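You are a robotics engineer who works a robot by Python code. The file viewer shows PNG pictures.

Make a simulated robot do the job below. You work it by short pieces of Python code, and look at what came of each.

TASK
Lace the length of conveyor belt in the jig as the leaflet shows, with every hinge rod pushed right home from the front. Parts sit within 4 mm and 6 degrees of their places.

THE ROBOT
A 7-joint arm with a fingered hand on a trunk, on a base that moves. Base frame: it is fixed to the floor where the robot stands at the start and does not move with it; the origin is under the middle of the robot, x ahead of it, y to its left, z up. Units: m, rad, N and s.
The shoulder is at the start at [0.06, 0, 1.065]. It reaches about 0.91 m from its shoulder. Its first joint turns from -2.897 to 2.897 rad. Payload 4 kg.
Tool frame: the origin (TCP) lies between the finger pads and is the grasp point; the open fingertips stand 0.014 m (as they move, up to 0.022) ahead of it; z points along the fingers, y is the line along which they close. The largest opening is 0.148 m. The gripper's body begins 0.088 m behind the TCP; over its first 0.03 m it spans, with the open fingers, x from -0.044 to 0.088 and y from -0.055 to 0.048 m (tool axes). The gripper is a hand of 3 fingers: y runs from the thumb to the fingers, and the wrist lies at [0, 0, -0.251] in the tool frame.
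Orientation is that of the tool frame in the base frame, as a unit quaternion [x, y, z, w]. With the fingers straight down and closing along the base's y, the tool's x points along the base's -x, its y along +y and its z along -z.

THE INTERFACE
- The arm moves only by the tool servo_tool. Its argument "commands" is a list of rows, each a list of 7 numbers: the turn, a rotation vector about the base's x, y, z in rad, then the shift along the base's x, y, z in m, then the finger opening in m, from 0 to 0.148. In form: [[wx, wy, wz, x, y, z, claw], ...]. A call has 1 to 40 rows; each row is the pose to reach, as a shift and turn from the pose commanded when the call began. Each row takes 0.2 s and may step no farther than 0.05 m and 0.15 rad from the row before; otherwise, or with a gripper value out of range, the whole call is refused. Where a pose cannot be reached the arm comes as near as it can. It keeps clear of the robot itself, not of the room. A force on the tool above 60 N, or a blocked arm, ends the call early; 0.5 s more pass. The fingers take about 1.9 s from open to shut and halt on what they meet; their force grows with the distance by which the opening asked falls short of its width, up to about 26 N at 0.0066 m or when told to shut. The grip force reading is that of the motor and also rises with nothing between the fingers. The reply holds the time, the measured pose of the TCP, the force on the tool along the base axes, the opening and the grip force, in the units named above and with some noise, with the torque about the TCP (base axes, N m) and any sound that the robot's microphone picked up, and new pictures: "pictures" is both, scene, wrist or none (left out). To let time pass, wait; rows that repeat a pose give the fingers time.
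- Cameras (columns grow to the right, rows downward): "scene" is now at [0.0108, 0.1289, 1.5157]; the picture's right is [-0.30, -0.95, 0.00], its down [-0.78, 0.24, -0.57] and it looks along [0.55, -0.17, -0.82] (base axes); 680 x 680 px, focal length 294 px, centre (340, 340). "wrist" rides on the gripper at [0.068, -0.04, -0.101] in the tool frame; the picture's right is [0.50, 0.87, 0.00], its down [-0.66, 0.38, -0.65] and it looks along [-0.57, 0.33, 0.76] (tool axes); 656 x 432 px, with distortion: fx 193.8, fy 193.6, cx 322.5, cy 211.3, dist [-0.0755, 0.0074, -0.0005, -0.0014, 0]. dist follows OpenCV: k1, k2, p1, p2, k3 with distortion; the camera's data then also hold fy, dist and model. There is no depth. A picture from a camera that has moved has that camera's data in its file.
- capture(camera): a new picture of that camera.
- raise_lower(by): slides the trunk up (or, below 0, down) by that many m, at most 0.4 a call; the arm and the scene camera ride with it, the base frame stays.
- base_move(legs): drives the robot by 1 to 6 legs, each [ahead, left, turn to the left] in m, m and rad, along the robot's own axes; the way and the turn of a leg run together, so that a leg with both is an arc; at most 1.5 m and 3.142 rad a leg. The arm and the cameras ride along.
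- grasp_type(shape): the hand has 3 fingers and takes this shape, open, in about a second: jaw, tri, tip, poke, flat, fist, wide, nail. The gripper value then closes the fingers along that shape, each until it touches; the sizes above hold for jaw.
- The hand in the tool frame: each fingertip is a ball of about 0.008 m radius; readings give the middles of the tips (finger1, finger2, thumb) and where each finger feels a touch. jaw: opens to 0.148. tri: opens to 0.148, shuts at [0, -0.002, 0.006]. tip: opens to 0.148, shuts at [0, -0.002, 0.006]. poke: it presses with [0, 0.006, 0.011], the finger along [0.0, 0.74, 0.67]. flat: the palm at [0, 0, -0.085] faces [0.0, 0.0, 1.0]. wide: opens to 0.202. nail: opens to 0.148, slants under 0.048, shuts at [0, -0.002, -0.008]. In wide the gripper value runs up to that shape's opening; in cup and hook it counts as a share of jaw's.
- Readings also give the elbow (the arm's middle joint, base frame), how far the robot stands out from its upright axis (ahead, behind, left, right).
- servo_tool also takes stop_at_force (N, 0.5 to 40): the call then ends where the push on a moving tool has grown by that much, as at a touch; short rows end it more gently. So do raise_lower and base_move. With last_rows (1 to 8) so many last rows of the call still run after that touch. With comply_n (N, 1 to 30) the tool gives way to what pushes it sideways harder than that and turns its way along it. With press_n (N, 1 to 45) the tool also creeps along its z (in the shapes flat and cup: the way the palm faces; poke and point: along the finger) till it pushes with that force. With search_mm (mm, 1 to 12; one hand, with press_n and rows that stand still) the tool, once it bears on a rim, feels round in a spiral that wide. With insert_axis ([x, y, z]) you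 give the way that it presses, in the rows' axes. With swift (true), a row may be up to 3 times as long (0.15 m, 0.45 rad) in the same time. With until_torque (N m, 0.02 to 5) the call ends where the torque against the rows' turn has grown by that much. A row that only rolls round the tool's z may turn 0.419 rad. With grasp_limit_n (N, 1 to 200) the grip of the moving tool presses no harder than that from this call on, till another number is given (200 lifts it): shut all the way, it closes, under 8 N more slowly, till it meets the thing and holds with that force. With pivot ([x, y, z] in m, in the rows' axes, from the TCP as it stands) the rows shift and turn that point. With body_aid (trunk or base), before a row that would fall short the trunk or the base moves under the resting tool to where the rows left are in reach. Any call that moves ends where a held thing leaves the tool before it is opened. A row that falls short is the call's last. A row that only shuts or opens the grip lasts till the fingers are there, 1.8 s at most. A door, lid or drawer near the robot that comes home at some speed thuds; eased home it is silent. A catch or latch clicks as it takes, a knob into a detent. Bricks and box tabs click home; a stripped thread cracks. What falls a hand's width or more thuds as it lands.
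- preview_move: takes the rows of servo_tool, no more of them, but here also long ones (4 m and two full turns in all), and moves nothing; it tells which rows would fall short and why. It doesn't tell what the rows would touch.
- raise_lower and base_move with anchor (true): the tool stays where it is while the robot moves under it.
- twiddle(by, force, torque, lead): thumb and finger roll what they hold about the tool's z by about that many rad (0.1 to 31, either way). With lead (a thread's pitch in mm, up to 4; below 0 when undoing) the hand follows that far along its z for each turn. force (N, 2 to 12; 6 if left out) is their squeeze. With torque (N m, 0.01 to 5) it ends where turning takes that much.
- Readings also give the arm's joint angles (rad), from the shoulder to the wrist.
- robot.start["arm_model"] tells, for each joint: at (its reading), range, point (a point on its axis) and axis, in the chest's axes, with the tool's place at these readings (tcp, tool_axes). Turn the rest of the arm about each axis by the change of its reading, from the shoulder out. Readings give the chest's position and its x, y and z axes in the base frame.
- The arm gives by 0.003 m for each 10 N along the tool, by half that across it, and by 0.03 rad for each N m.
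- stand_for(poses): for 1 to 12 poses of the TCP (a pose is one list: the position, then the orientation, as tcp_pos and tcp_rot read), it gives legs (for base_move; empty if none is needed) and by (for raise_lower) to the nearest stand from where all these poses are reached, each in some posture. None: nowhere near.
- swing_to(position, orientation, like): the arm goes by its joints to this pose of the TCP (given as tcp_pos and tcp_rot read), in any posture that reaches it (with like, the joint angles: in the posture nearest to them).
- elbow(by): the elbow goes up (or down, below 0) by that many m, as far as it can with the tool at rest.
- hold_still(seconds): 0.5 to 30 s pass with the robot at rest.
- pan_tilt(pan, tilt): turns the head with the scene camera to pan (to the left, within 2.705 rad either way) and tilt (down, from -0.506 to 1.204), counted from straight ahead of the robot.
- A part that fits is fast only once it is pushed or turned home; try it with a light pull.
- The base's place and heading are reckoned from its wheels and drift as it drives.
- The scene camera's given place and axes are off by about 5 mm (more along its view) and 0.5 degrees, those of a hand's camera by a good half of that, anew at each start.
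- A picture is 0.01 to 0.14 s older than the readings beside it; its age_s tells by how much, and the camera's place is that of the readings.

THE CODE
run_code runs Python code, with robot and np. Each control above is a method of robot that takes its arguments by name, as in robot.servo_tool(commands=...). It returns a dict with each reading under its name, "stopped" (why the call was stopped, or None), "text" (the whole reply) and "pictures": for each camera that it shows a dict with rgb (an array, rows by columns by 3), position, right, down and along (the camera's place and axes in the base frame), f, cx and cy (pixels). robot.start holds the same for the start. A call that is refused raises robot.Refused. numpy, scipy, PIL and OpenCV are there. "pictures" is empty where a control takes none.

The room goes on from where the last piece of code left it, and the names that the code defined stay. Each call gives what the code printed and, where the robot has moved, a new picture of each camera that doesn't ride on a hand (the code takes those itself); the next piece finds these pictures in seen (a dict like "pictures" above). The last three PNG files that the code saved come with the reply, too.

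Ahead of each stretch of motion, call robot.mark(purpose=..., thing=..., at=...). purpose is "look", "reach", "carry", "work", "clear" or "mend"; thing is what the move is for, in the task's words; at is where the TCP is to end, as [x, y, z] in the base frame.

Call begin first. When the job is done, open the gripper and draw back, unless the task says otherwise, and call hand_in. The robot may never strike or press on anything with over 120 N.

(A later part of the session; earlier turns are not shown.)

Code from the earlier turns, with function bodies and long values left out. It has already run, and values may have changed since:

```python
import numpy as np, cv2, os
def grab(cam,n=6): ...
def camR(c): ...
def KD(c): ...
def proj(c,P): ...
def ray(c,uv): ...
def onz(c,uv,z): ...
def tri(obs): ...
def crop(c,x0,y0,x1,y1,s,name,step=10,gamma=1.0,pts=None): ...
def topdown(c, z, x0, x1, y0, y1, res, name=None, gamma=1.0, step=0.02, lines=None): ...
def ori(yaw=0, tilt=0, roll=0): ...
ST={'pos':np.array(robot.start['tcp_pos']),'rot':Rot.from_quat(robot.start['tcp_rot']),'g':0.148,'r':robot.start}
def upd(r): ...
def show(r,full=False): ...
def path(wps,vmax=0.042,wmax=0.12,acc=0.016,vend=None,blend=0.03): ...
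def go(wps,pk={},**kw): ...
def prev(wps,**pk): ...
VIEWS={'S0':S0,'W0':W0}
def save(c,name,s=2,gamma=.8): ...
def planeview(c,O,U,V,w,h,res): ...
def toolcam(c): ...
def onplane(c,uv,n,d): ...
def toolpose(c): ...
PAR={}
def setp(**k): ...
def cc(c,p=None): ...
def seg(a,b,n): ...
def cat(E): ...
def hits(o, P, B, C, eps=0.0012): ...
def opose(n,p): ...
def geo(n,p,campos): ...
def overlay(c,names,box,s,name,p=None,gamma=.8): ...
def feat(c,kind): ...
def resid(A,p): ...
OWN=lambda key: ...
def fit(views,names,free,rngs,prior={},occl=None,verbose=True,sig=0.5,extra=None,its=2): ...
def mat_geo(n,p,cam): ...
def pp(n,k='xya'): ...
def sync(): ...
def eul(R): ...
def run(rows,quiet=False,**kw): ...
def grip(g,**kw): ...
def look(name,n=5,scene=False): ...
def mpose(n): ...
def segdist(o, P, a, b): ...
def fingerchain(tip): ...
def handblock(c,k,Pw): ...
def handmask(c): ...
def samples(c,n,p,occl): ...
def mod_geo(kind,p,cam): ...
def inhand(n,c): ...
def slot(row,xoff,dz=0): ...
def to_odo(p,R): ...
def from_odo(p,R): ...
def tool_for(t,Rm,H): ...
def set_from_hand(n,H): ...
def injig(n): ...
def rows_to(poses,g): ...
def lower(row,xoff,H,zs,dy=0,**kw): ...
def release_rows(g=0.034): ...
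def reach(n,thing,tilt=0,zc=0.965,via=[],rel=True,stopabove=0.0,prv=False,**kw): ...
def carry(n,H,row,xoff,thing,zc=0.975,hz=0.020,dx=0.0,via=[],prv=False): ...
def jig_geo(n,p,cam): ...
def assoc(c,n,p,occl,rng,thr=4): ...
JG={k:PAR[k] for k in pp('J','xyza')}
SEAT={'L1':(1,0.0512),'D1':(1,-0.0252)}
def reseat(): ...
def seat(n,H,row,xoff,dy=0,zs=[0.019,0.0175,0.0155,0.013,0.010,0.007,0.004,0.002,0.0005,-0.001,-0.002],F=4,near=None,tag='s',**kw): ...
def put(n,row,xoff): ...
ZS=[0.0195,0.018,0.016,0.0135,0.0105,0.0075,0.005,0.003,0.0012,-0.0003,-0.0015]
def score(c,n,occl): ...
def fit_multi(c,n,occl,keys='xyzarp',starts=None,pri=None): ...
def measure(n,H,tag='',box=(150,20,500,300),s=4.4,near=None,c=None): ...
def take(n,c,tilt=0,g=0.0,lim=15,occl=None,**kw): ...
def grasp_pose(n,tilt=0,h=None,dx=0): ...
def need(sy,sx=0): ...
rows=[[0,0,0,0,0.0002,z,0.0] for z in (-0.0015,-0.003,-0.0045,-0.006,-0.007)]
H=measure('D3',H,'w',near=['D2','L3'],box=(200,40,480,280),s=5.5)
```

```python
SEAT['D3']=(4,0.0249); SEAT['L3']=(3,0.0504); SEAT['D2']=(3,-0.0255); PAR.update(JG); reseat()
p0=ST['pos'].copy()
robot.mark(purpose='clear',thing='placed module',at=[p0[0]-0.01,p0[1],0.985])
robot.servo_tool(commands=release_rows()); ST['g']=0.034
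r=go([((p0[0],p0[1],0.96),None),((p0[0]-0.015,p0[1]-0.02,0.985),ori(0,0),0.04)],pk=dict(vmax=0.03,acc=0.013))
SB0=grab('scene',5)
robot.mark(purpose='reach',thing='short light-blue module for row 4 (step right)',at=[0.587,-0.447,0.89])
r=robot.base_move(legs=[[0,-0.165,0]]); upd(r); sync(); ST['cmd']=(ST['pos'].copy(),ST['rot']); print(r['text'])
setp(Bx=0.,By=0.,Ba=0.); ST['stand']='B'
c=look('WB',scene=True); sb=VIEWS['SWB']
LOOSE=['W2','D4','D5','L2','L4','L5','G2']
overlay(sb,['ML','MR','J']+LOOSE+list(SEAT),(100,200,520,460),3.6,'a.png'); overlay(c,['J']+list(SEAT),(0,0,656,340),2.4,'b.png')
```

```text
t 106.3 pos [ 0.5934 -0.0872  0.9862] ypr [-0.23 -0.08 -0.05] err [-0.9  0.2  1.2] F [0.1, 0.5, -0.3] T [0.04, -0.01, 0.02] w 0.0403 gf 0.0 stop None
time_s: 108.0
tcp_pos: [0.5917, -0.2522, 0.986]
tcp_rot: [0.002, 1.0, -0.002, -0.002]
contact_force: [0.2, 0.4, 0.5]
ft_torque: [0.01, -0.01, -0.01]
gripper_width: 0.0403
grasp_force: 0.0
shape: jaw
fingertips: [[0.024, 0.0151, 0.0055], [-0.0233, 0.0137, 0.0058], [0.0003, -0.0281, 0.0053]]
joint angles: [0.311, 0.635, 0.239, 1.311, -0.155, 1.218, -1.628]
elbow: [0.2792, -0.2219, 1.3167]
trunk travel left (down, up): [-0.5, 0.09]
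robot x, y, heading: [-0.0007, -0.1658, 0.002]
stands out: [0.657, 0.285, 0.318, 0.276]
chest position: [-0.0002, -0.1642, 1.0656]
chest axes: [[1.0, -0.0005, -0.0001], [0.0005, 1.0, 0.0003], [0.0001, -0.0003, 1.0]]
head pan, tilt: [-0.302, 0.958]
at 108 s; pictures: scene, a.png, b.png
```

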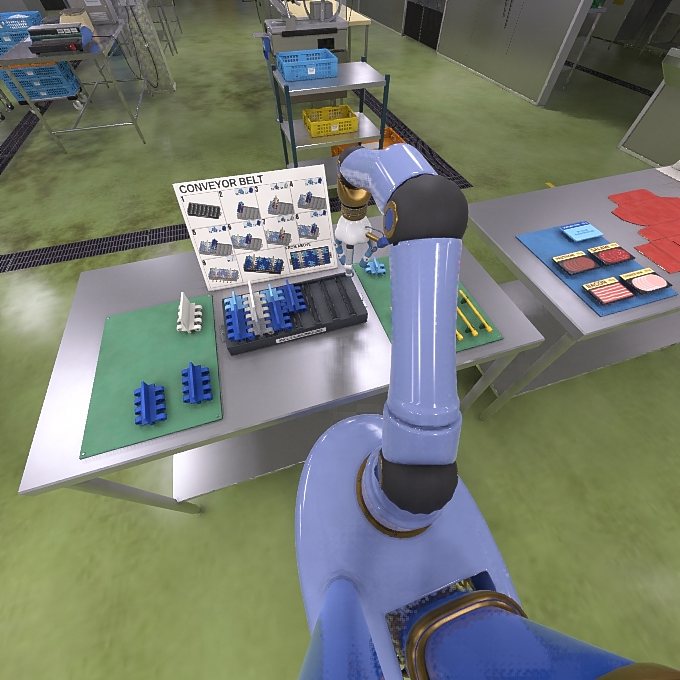

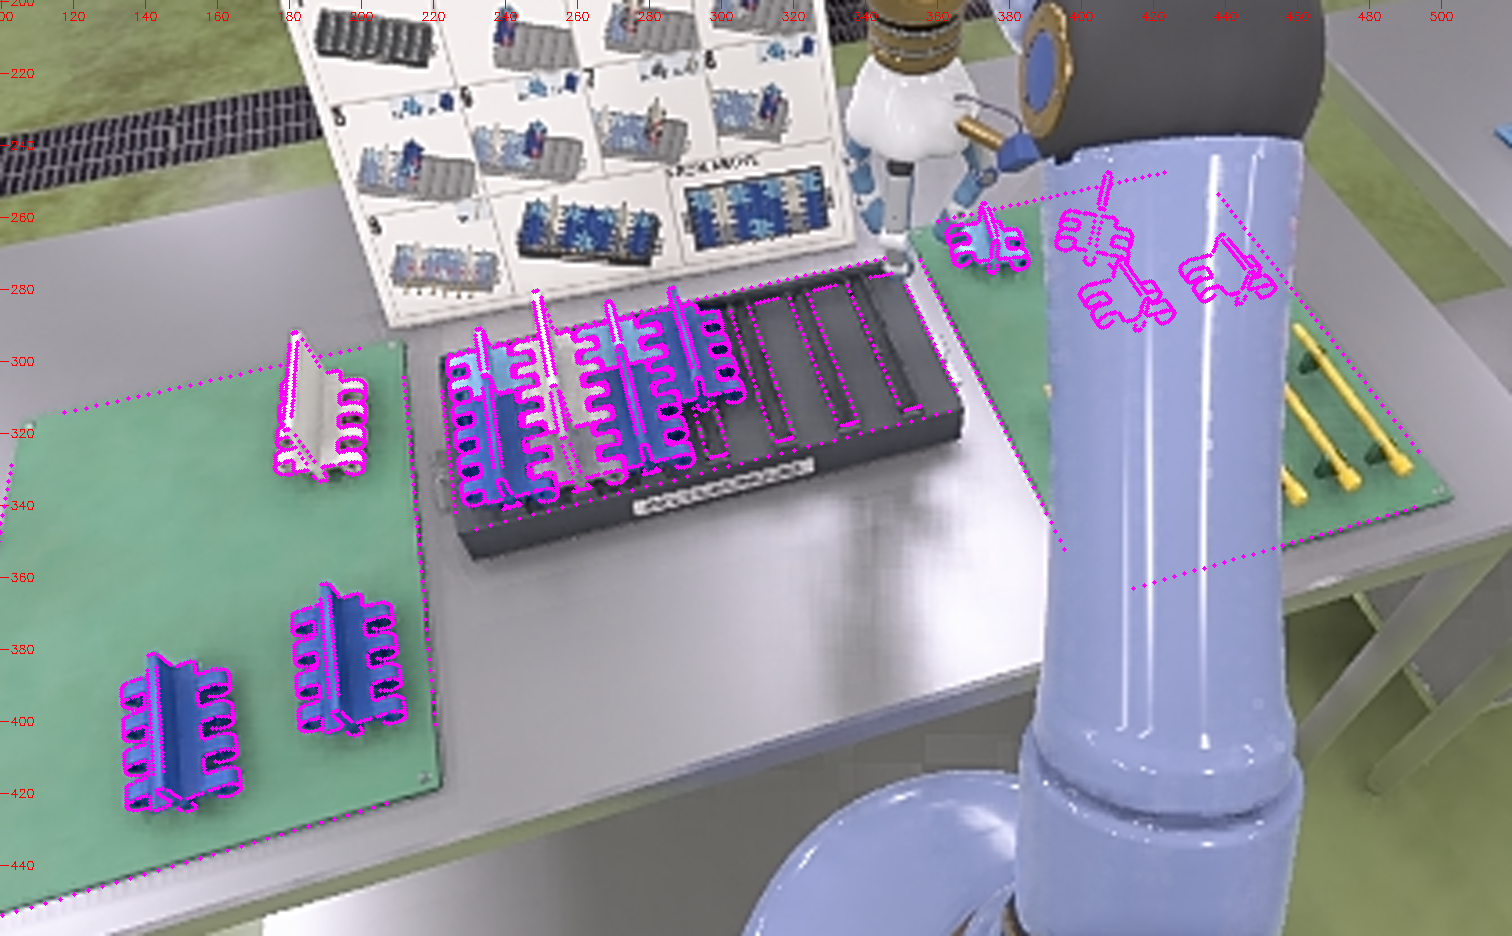

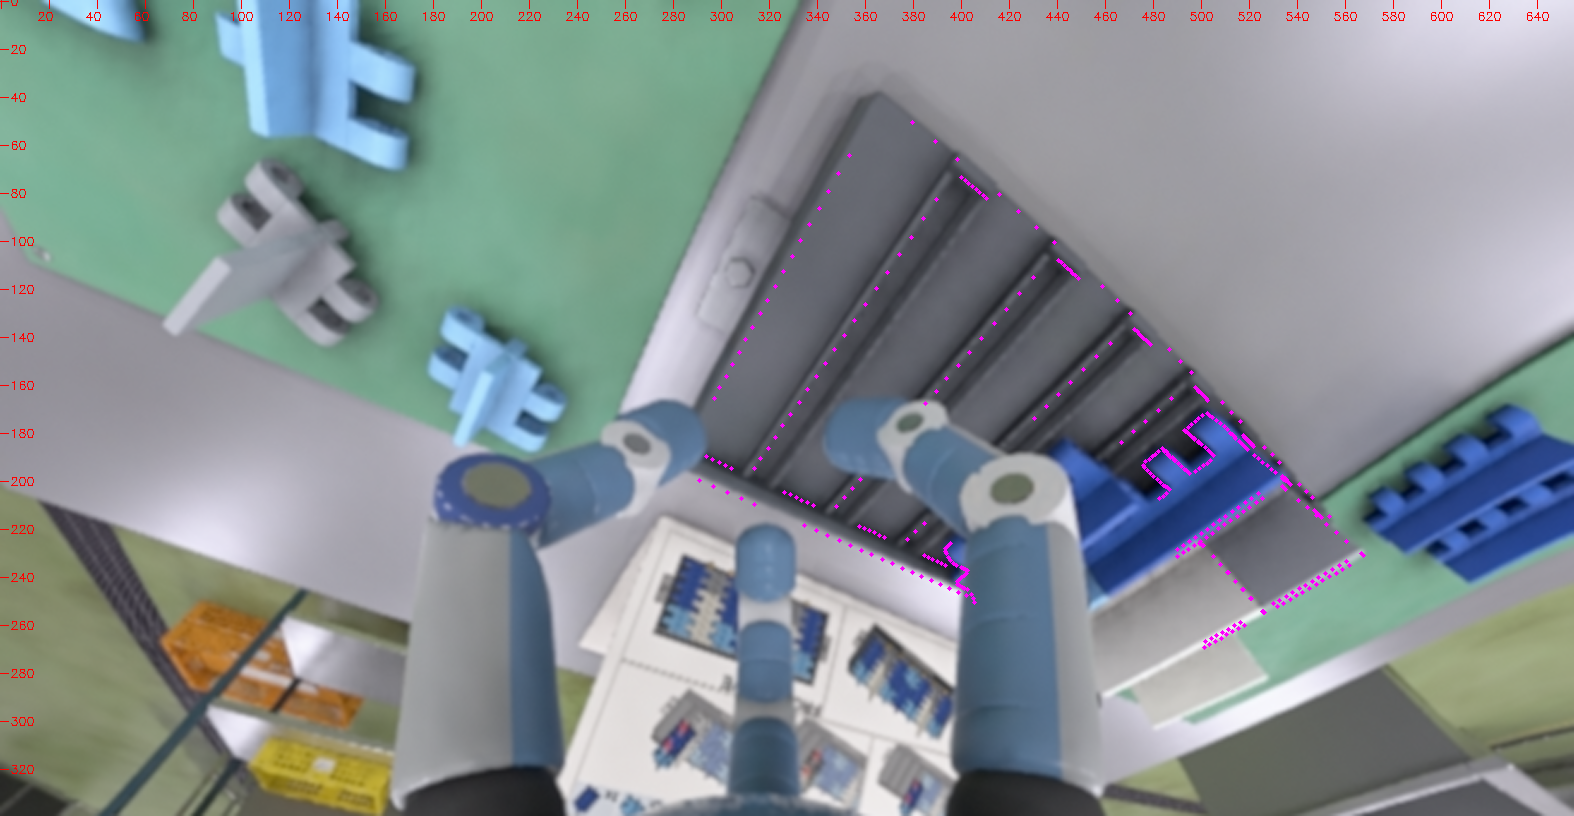

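```python
sb['mask']=[[(335,140),(470,140),(470,680),(290,680),(300,430),(388,405),(388,248),(372,262),(355,278),(335,270)]]; sb.pop('hm2',None)
names=['J','W2','D4','D5','L2','G2','L4']+list(SEAT)
fit([sb,VIEWS['WB']],names,['Bx','By','Ba'],[3,2,1.5],occl=names)
for n in ['G2','L2','L4']:
    b=dict(PAR); fit([VIEWS['WB']],[n],pp(n,'xya'),[3,2,1.5],occl=['G2','L2','L4'],verbose=False); print(n,[round(float(PAR[k]-b[k])*1e3,1) for k in pp(n)])
r=reach('L4','short light-blue module for row 4',tilt=0,zc=0.975,rel=False,prv=True)
```

```text
n 4226 of 4623 median |r| 0.30
Bx 0.75(0.09)  By -0.68(0.23)  Ba 0.12°(0.02)
G2 [-0.4, -3.1, -11.4]
L2 [-0.3, -0.1, 5.7]
L4 [-0.6, -0.4, 7.2]
11 every row is in reach
fingertips at the last pose, as now bent (base frame): [[0.56, -0.434, 0.885], [0.608, -0.433, 0.885], [0.586, -0.475, 0.885]]
at 108 s; pictures: scene
```

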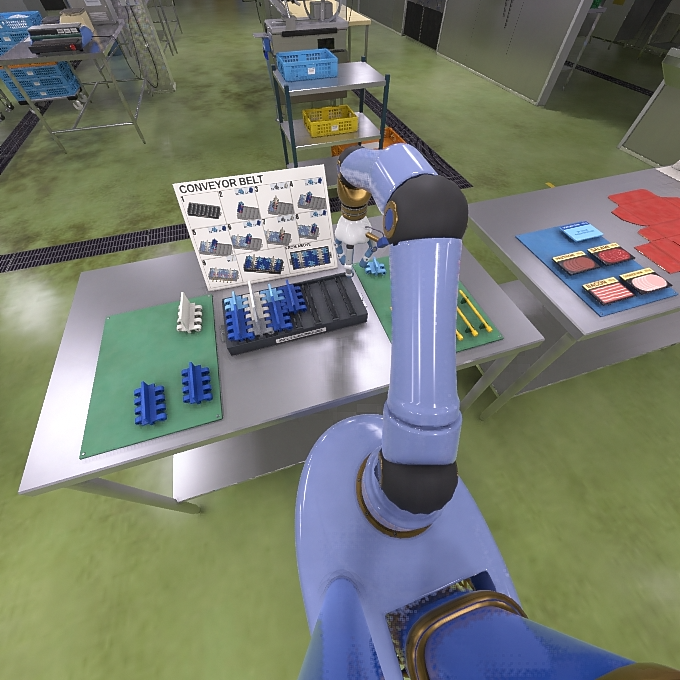

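```python
p,R=grasp_pose('L4',0)
robot.mark(purpose='reach',thing='short light-blue module for row 4',at=p.tolist())
r=go([((p[0],p[1],0.955),R,0.04),(p,R)],pk=dict(vmax=0.04,acc=0.013)); print('miss',(ST['pos']-p)*1e3)
c=look('W13',scene=True); save(c,'c.png')
H=take('L4',c,tilt=0)
PAR.update(JG)
r=carry('L4',H,4,-0.0511,'short light-blue module to the front of row 4',zc=0.975,hz=0.022,dx=-0.003)
H=measure('L4',H,near=['D2','D3'],box=(150,20,550,300),s=3.9)
```

```text
t 110.4 pos [ 0.5852 -0.4462  0.8909] ypr [ 1.61  0.2  -0.06] err [0.9 2.2 0.6] F [0.1, 0.4, 0.7] T [-0.02, 0.02, 0.01] w 0.0403 gf 0.0 stop None
miss [0.8755 2.2194 0.5663]
L4 score 0.77
moved [-0.34, -0.58, 0.74] -0.2459053703111263
corr [-1.2 -2.8  0.2] [-0.02 -0.2   0.06]
t 112.3 pos [ 0.5833 -0.4497  0.8896] ypr [ 1.54  0.11 -0.13] err [ 0.1  1.5 -0.8] F [-0.5, 0.8, 0.9] T [-0.01, -0.02, 0.03] w 0.0066 gf 8.3 stop None
   | touch: [[0.0072, -0.0022, 0.0067], -, [-0.0006, -0.0081, 0.0069]]
t 112.8 pos [ 0.5832 -0.4498  0.8895] ypr [ 1.55  0.12 -0.14] err [ 0.1  1.4 -1. ] F [0.1, 0.2, 0.2] T [0.0, -0.01, 0.02] w 0.0066 gf 15.1 stop None
   | mean force: [0.21, -0.19, 0.27]
   | touch: [[0.0031, 0.002, 0.0053], -, [-0.0005, -0.0074, 0.0047]]
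[[0.0048, 0.0036, 0.0046], [-0.0061, 0.0052, 0.0045], [-0.0004, -0.0118, 0.0066]]
L4 score 0.77
H [-0.0007 -0.0024  0.0348] [ 1.3205 -0.6895  1.5157]
t 116.7 pos [ 0.528  -0.0667  0.9436] ypr [-1.14 -1.79 -0.42] err [ 0.2  2.6 -1.8] F [0.3, -0.1, -0.7] T [0.0, 0.01, 0.02] w 0.0069 gf 15.0 stop None
   | touch: [[0.0029, 0.0009, 0.0046], -, [-0.0004, -0.0071, 0.0044]]
L4 score 0.76
n 162 of 189 median |r| 0.24
Jx 581.83(0.24)  Jy -70.16(0.24)  Jz 886.89(0.39)  Ja 0.05°(0.10)
   D2 row 3 x -25.36 dy -0.90 z 1.00 yaw 0.16 pitch 0.00 roll 0.00 n 94
   D3 row 4 x 25.45 dy -0.74 z 1.00 yaw -0.08 pitch 0.00 roll 0.00 n 127
held L4 row 4 x -52.13 dy 0.35 z 22.07 yaw 2.28 pitch -1.52 roll 0.91
at 117 s; pictures: scene, c.png, b.png, a.png
```

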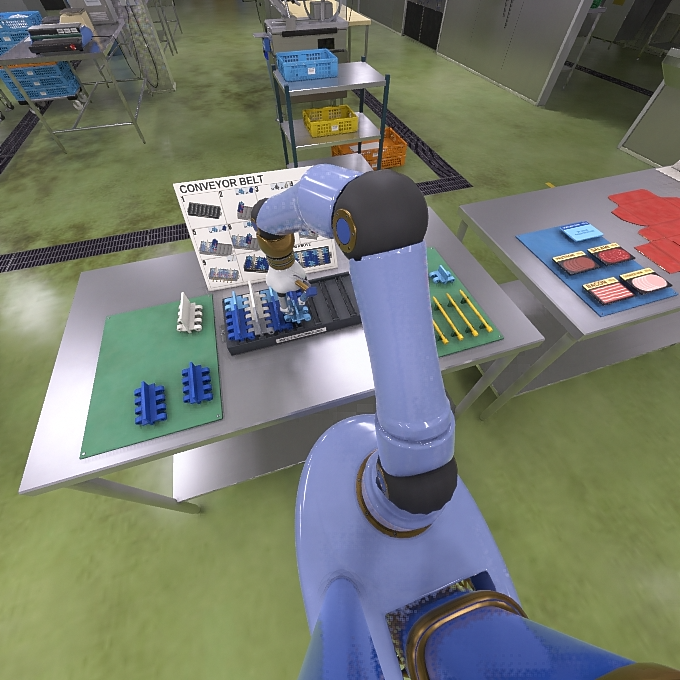

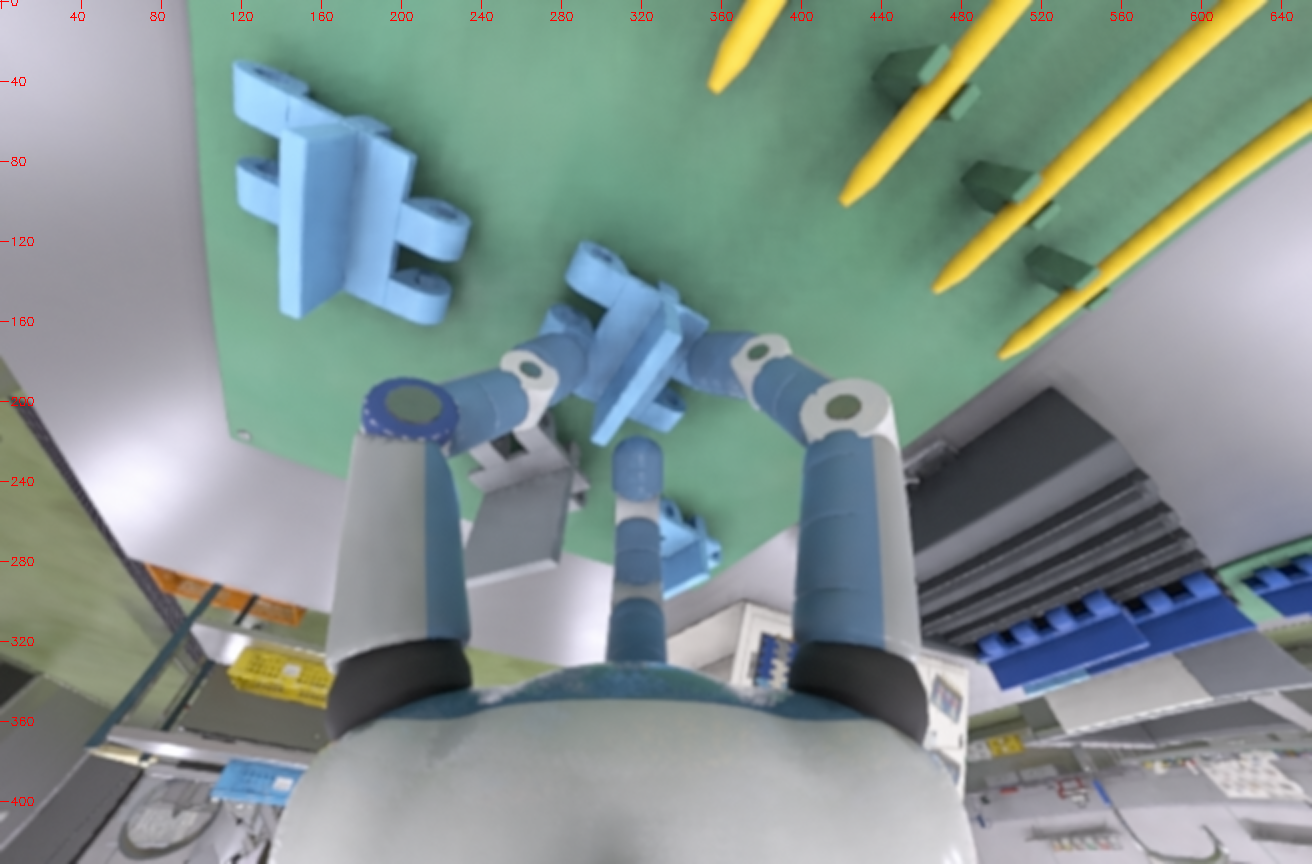

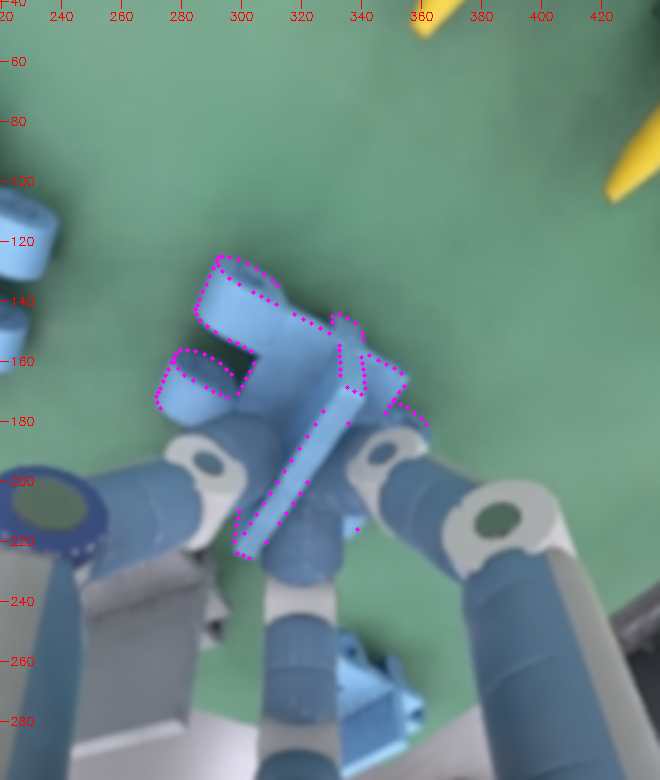

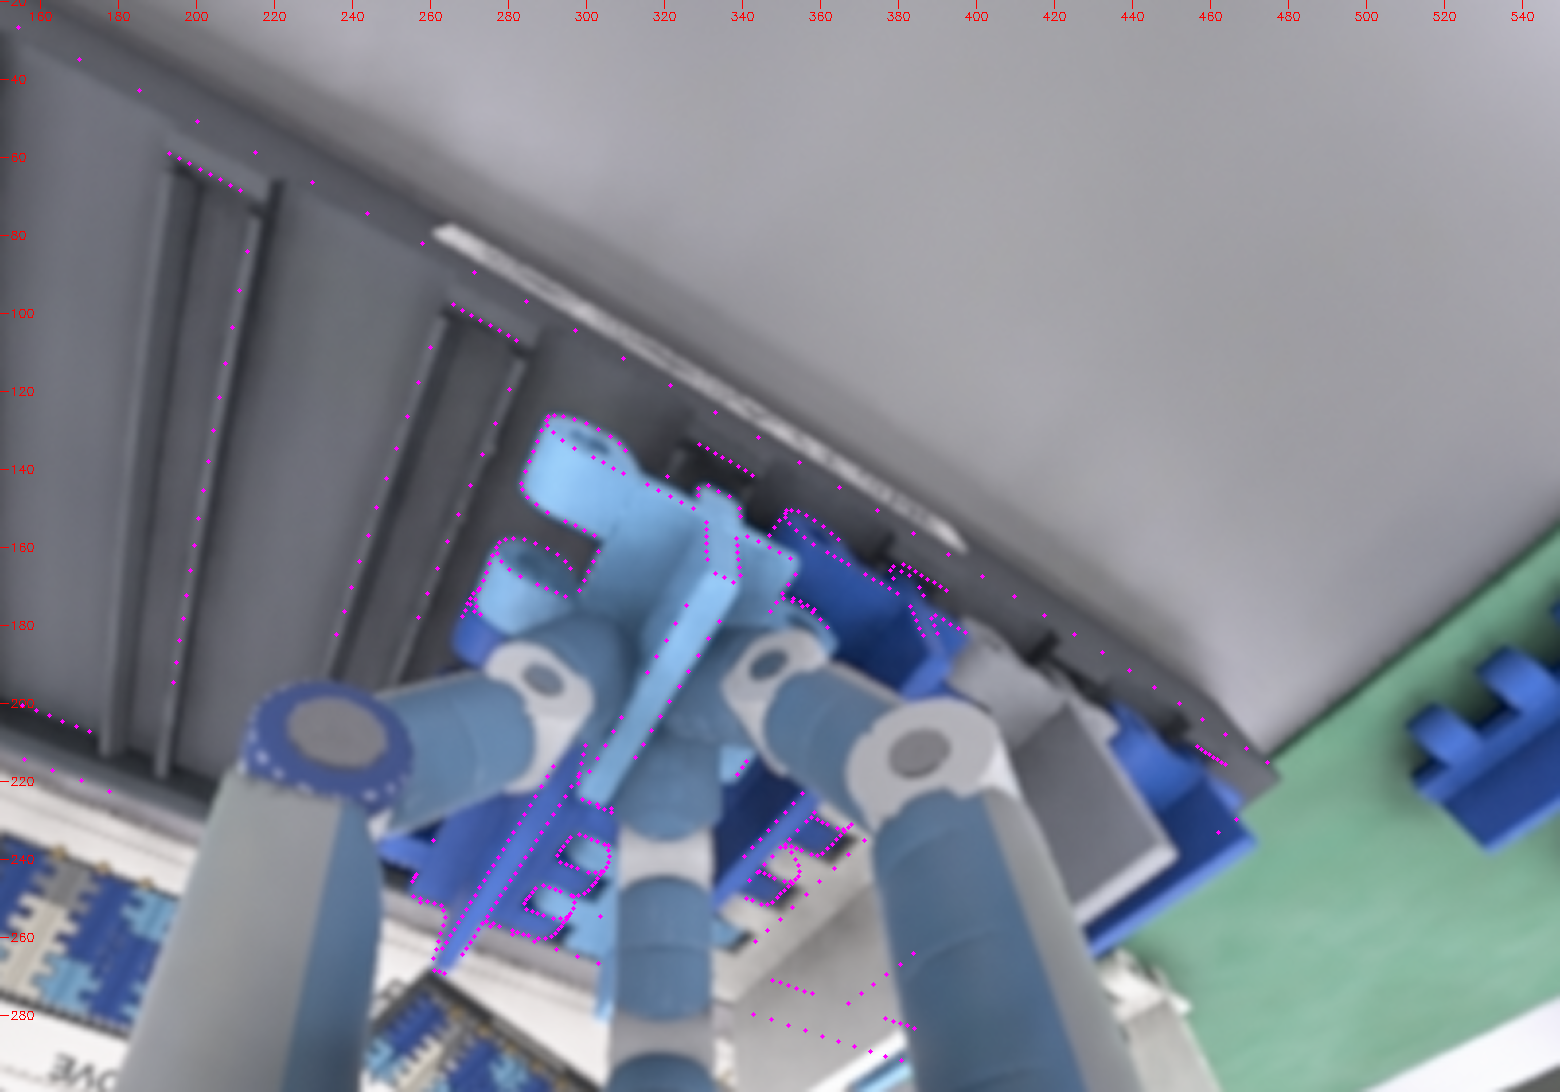

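```python
H=seat('L4',H,4,-0.0510,dy=-0.0005,zs=[0.020]+ZS[1:],near=['D2','D3'],box=(200,60,480,280),s=5.5)
```

```text
t 119.4 pos [ 0.5302 -0.068   0.9218] ypr [-3.07 -2.96 -1.77] err [0.2 1.6 0.1] F [0.1, -0.5, 3.1] T [-0.01, 0.03, -0.02] w 0.0065 gf 15.0 stop None
   | touch: [[0.0036, 0.0007, 0.0063], -, [-0.0002, -0.007, 0.0054]]
L4 score 0.77
n 152 of 184 median |r| 0.33
Jx 583.64(0.24)  Jy -71.69(0.26)  Jz 886.69(0.34)  Ja -0.01°(0.09)
   D2 row 3 x -26.95 dy -0.30 z 1.00 yaw 0.04 pitch 0.00 roll 0.00 n 72
   D3 row 4 x 24.32 dy -0.38 z 1.00 yaw 0.06 pitch 0.00 roll 0.00 n 141
held L4 row 4 x -53.13 dy -0.27 z 0.92 yaw 1.45 pitch -0.09 roll -0.21
at 119 s; pictures: scene, a.png
```

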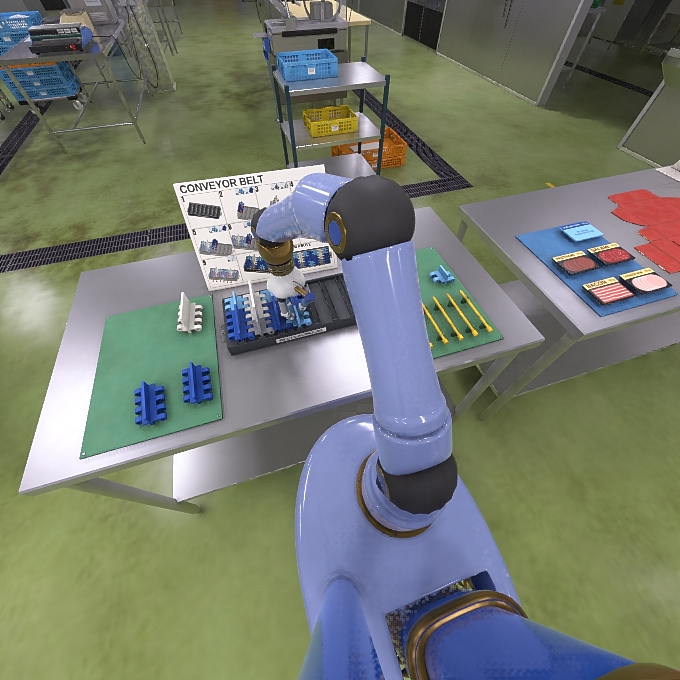

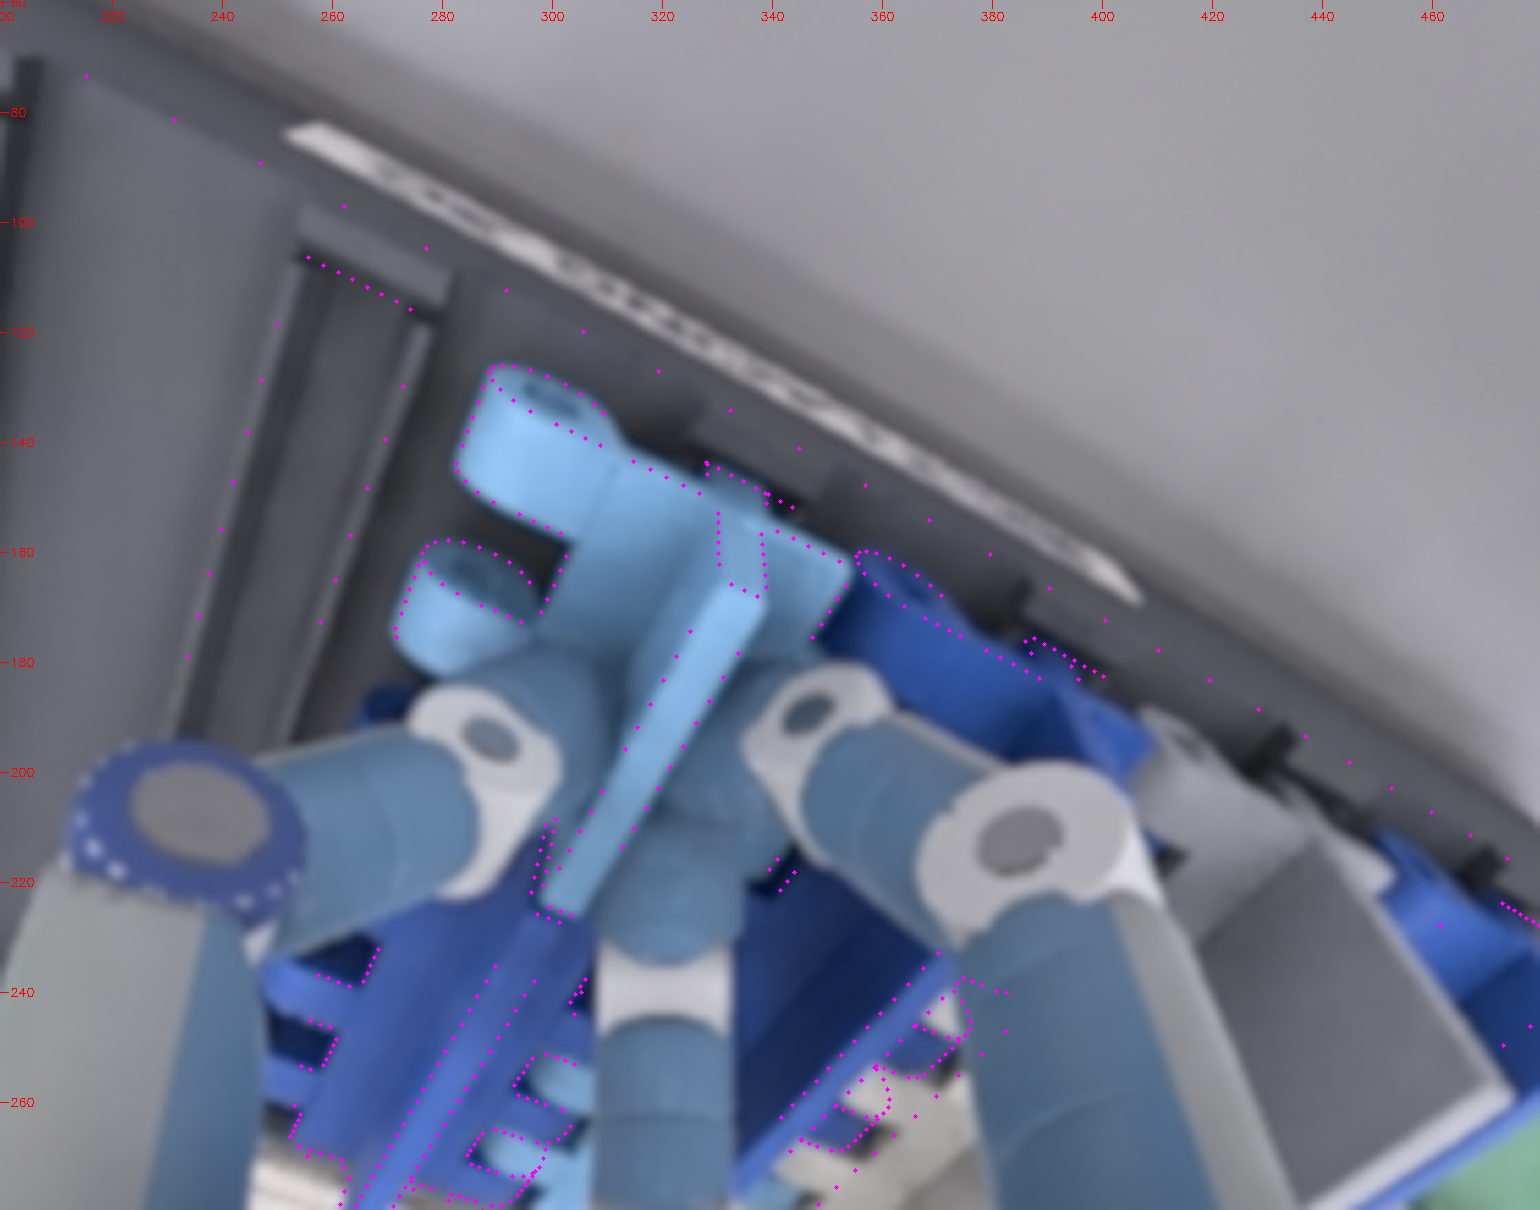

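```python
SEAT['L4']=(4,-0.0517); PAR.update(JG); reseat()
b=dict(PAR); fit([VIEWS['W13']],['L5'],pp('L5','xya'),[4,3,2,1.5],verbose=False); print([round(float(PAR[k]-b[k])*1e3,1) for k in pp('L5')])
reach('L2','',tilt=8,zc=0.96,h=0.0175,prv=True)
r=reach('L2','short light-blue module for row 5',tilt=8,zc=0.96,h=0.0175)
c=look('W14',scene=True)
H=take('L2',c,tilt=8,h=0.0145)
PAR.update(JG)
r=carry('L2',H,5,0.0498,'short light-blue module to the back of row 5',zc=0.965,hz=0.022)
H=measure('L2',H,near=['D3','L4'],box=(150,0,550,280),s=3.9)
```

```text
[-0.4, -1.4, 3.8]
14 every row is in reach
fingertips at the last pose, as now bent (base frame): [[0.685, -0.354, 0.888], [0.696, -0.355, 0.891], [0.689, -0.371, 0.888]]
t 123.9 pos [ 0.6903 -0.3581  0.8942] ypr [-8.89  0.42  7.62] err [0.8 2.  0.5] F [-0.5, -0.2, 0.1] T [-0.01, -0.03, 0.0] w 0.039 gf 0.1 stop None
miss [0.6 0.4 0.5] [-0.01  0.42 -0.38]
L2 score 0.78
moved [0.03, -2.85, 1.05] -0.511533676604077
corr [-0.6 -3.2 -2.4] [-0.51 -0.42  0.38]
t 125.8 pos [ 0.6904 -0.3606  0.8919] ypr [-9.36 -0.23  8.07] err [1.6 2.6 0.6] F [-0.3, 0.1, -0.2] T [0.0, 0.0, 0.01] w 0.0074 gf 15.0 stop None
   | touch: [[0.0077, -0.001, 0.0057], [-0.0111, 0.0004, 0.006], [-0.0008, -0.0067, 0.0062]]
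[[0.0088, 0.0063, 0.0054], [-0.0098, 0.007, 0.006], [-0.0003, -0.0131, 0.006]]
L2 score 0.82
H [ 0.0044 -0.0033  0.0355] [ 2.9242 -0.3609  0.0391]
t 128.9 pos [ 0.6283 -0.1203  0.9441] ypr [-3.13  0.06  7.84] err [-2.   1.1 -0.8] F [0.9, -0.3, -0.8] T [-0.01, -0.02, -0.01] w 0.0068 gf 14.5 stop None
   | touch: [[0.005, 0.0005, 0.0048], [-0.0041, -0.0001, 0.0055], [0.0, -0.0068, 0.0062]]
L2 score 0.74
n 123 of 126 median |r| 0.28
Jx 582.90(0.19)  Jy -72.42(0.13)  Jz 887.30(0.31)  Ja -0.19°(0.10)
   D3 row 4 x 24.34 dy -0.42 z 1.00 yaw -0.10 pitch 0.00 roll 0.00 n 165
   L4 row 4 x -52.57 dy -0.39 z 1.00 yaw 0.21 pitch 0.00 roll 0.00 n 142
held L2 row 5 x 46.53 dy 0.82 z 21.63 yaw -0.58 pitch 0.18 roll 1.38
at 129 s; pictures: scene, b.png, a.png
```

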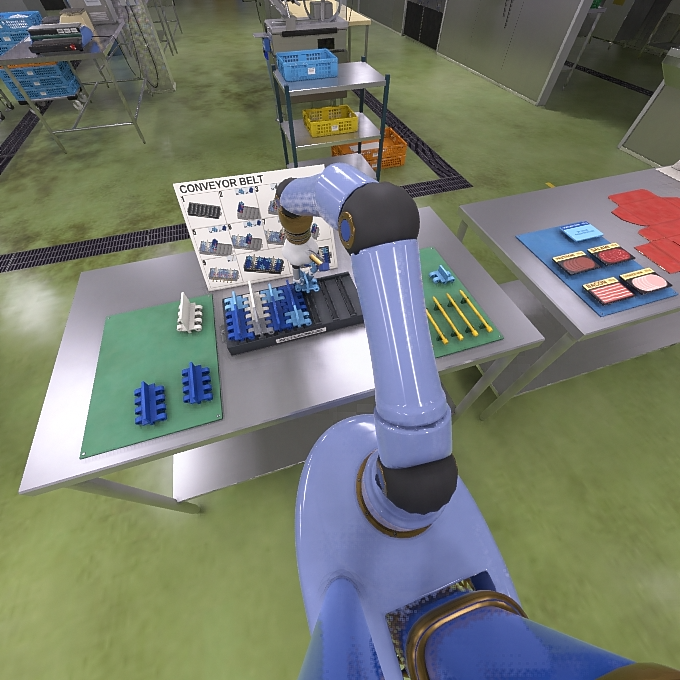

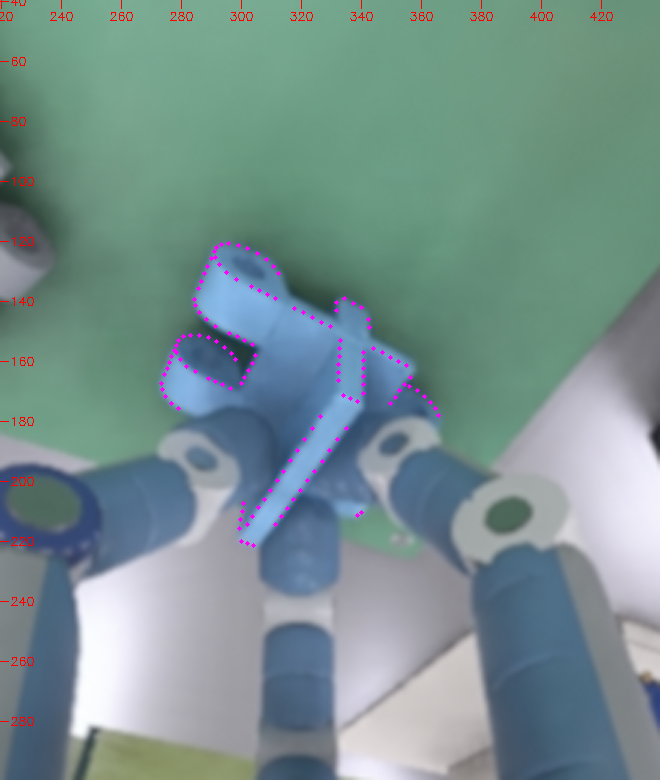

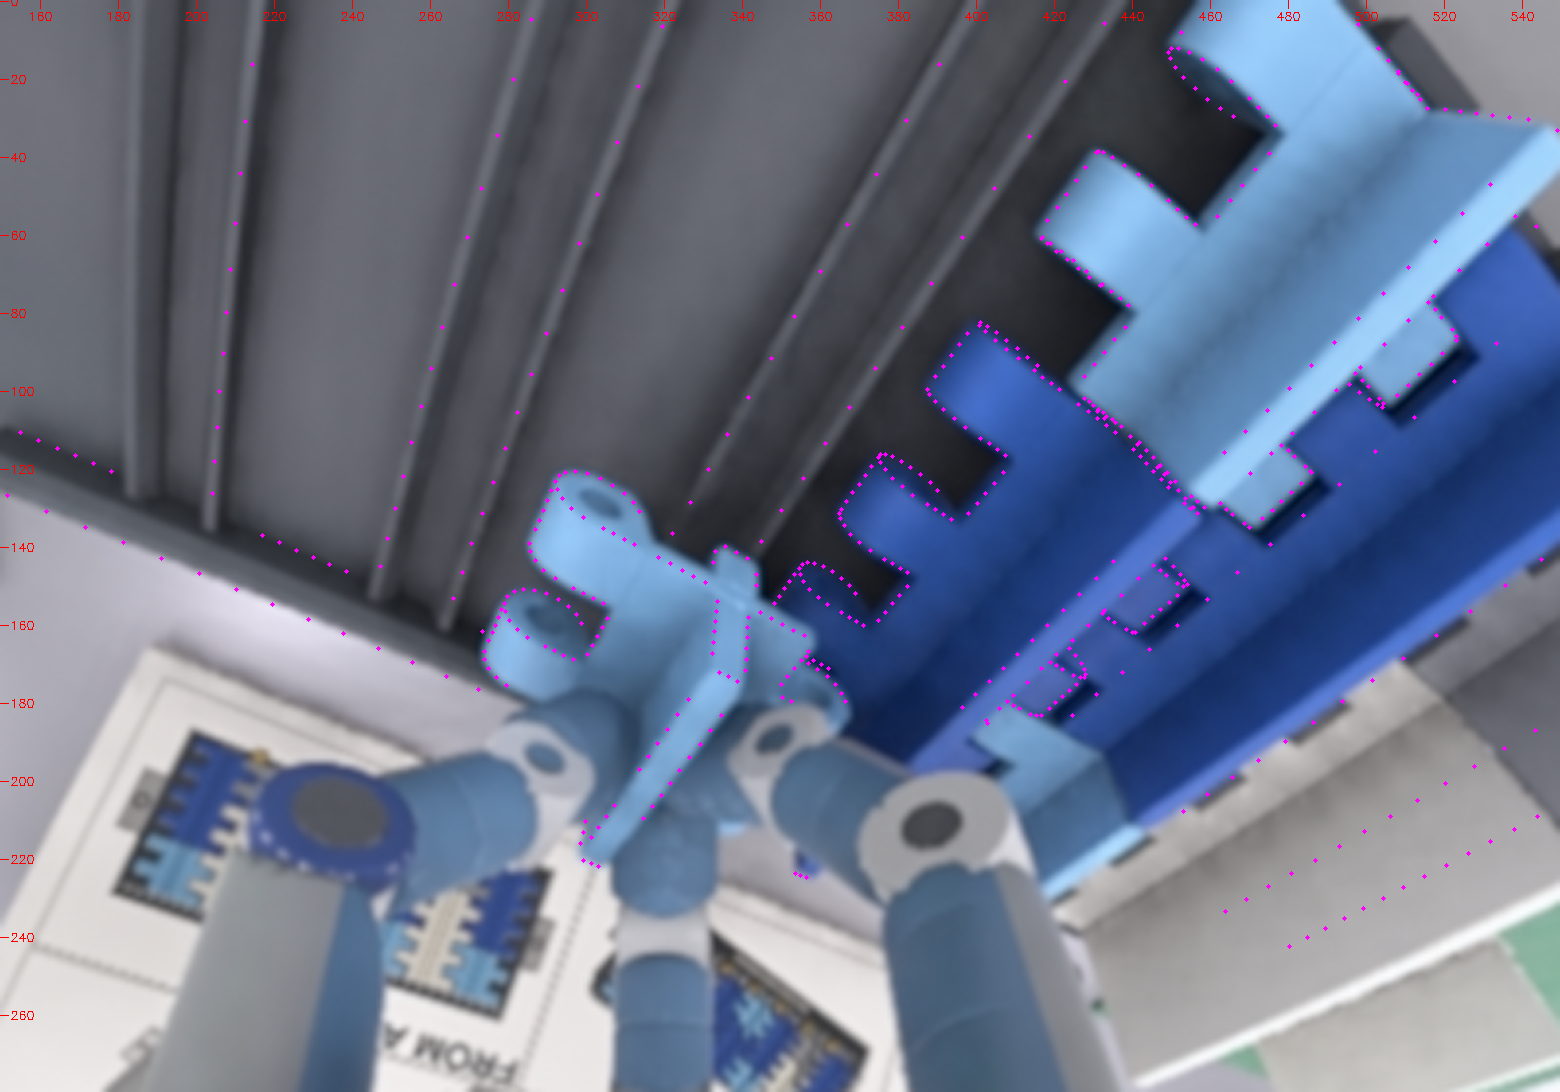

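```python
H=seat('L2',H,5,0.0494,dy=-0.0004,zs=[0.020]+ZS[1:],near=['D3','L4'],box=(200,40,480,260),s=5.5)
```

```text
t 130.7 pos [ 0.6345 -0.1191  0.9343] ypr [-2.6  -1.53  7.95] err [0. 0. 0.] F [-0.6, 0.4, 0.0] T [-0.02, 0.06, 0.0] w 0.0071 gf 15.0 stop stopped in row 6: the force on the tool changed by as much as was asked; the commanded pose now lies on the row's line, as far along as the tool got
   | touch: [[0.0051, -0.0003, 0.0062], [-0.0049, -0.0008, 0.0054], [-0.0002, -0.0069, 0.0064]]
   | stopped in row 6: the force on the tool changed by as much as was asked; the commanded pose now lies on the row's line, as far along as the tool got
L2 score 0.74
n 109 of 113 median |r| 0.16
Jx 583.99(0.16)  Jy -70.87(0.13)  Jz 888.69(0.27)  Ja -0.03°(0.09)
   D3 row 4 x 25.24 dy -0.31 z 1.00 yaw 0.23 pitch 0.00 roll 0.00 n 170
   L4 row 4 x -51.63 dy -0.42 z 1.00 yaw 0.14 pitch 0.00 roll 0.00 n 139
held L2 row 5 x 50.87 dy -0.77 z 11.06 yaw -0.40 pitch 1.24 roll -0.21
at 131 s; pictures: scene, a.png
```

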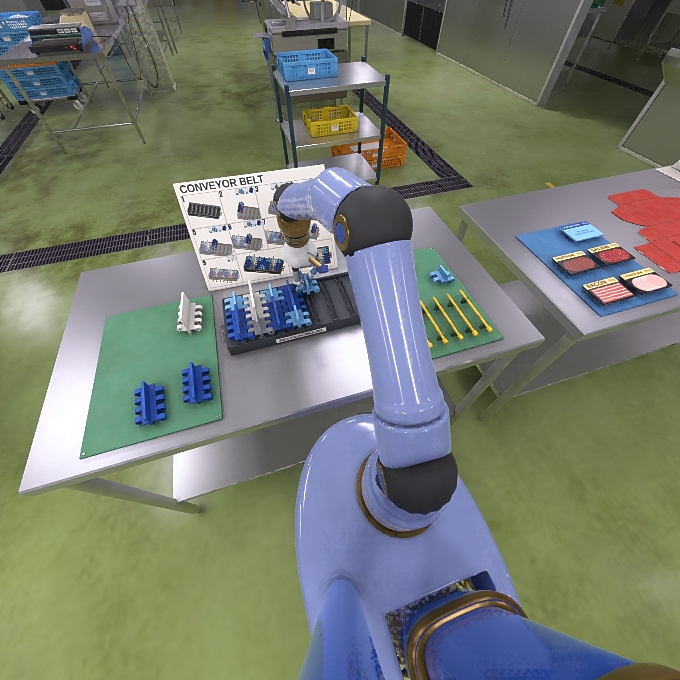

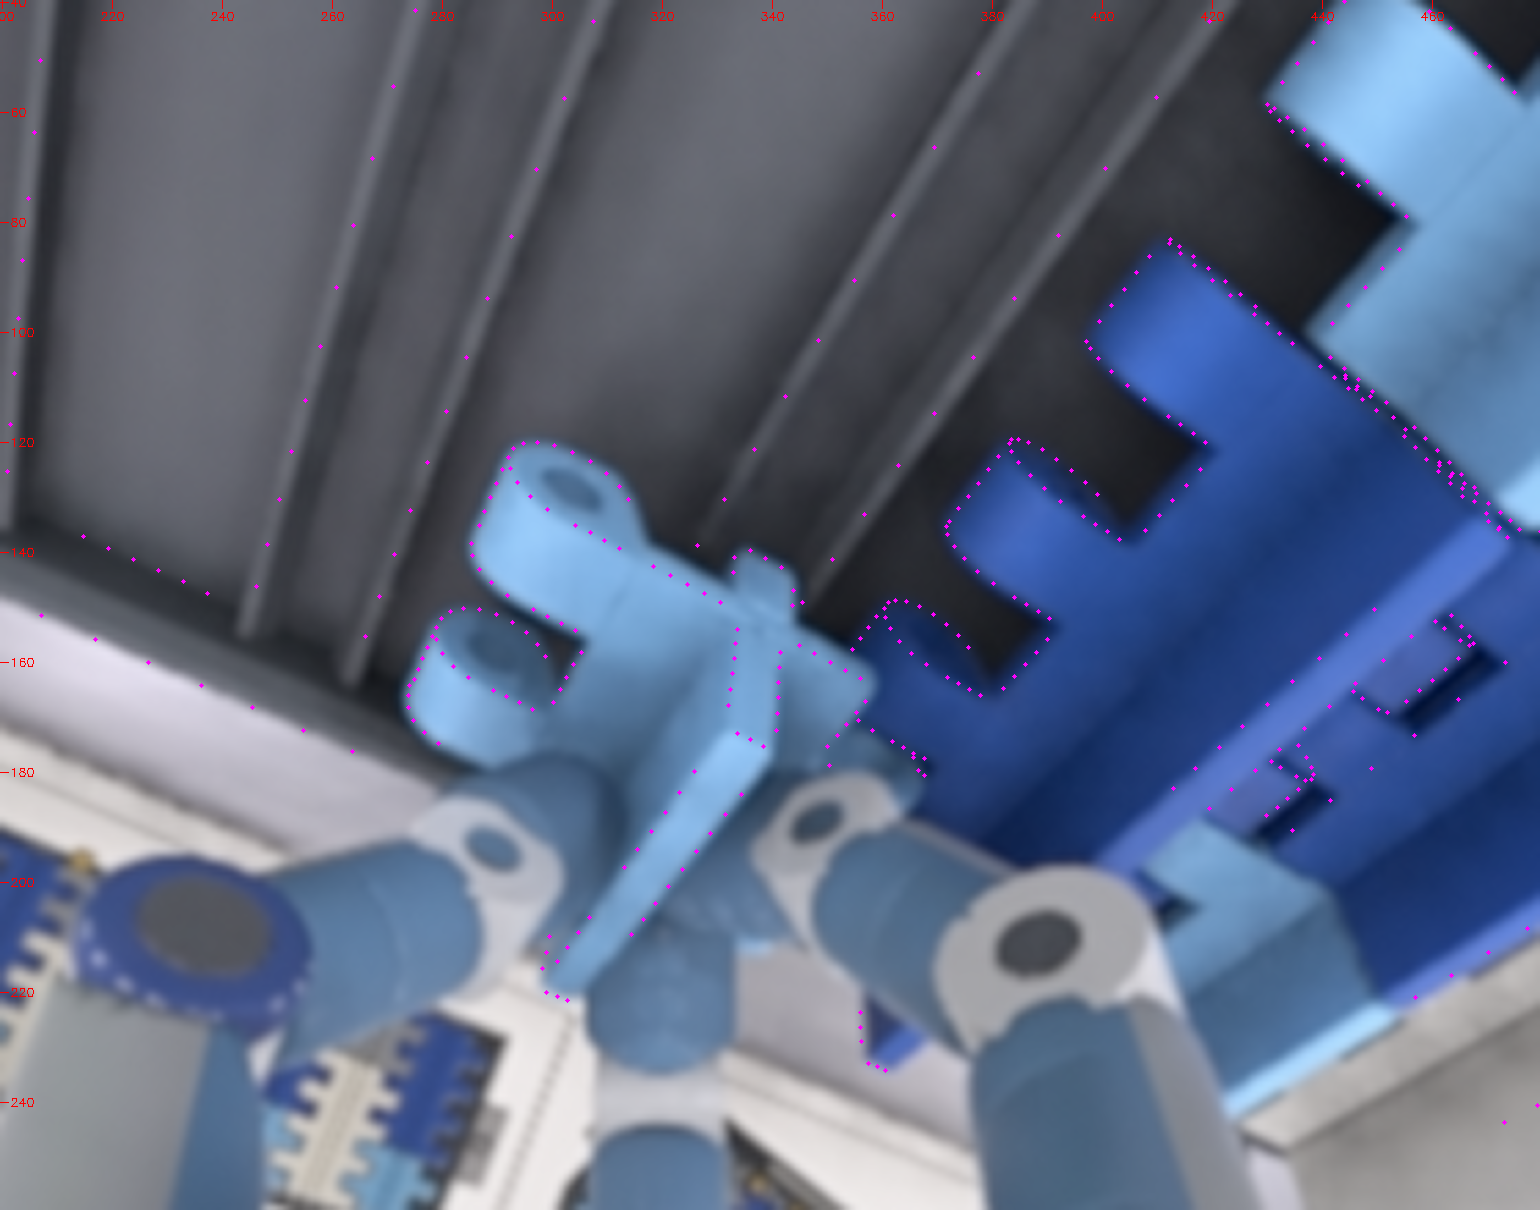

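```python
def nudge(n,H,dx,dy,dz,F=5,tag='n',what='module into its slot',**kw):
    robot.mark(purpose='mend',thing=what,at=(ST['pos']+[dx,dy,dz]).tolist())
    zs=[0.0]+list(np.arange(-0.0025,dz+0.002,-0.0025))+[dz+0.0005,dz-0.001,dz-0.002]
    r=run([[0,0,0,dx,dy,z,0.0] for z in zs],stop_at_force=F)
    return measure(n,H,tag,**kw)
H=nudge('L2',H,-0.0012,0.0003,-0.010,near=['D3','L4'],box=(200,40,480,260),s=5.5)
```

```text
t 132.9 pos [ 0.632  -0.1198  0.9233] ypr [-2.67 -1.5   8.12] err [0. 0. 0.] F [0.5, 2.4, 1.4] T [0.02, -0.01, 0.02] w 0.0072 gf 15.1 stop stopped in row 7: the force on the tool changed by as much as was asked; the commanded pose now lies on the row's line, as far along as the tool got
   | touch: [[0.0053, -0.0006, 0.0063], [-0.0051, 0.0001, 0.0069], [0.0007, -0.0074, 0.0062]]
   | stopped in row 7: the force on the tool changed by as much as was asked; the commanded pose now lies on the row's line, as far along as the tool got
L2 score 0.78
n 111 of 112 median |r| 0.15
Jx 583.50(0.16)  Jy -71.50(0.12)  Jz 887.56(0.24)  Ja -0.12°(0.09)
   D3 row 4 x 25.04 dy -0.38 z 1.00 yaw 0.29 pitch 0.00 roll 0.00 n 150
   L4 row 4 x -51.68 dy -0.57 z 1.00 yaw 0.09 pitch 0.00 roll 0.00 n 135
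held L2 row 5 x 49.39 dy -0.65 z 1.29 yaw 0.49 pitch 0.45 roll -0.17
at 133 s; pictures: scene, a.png
```

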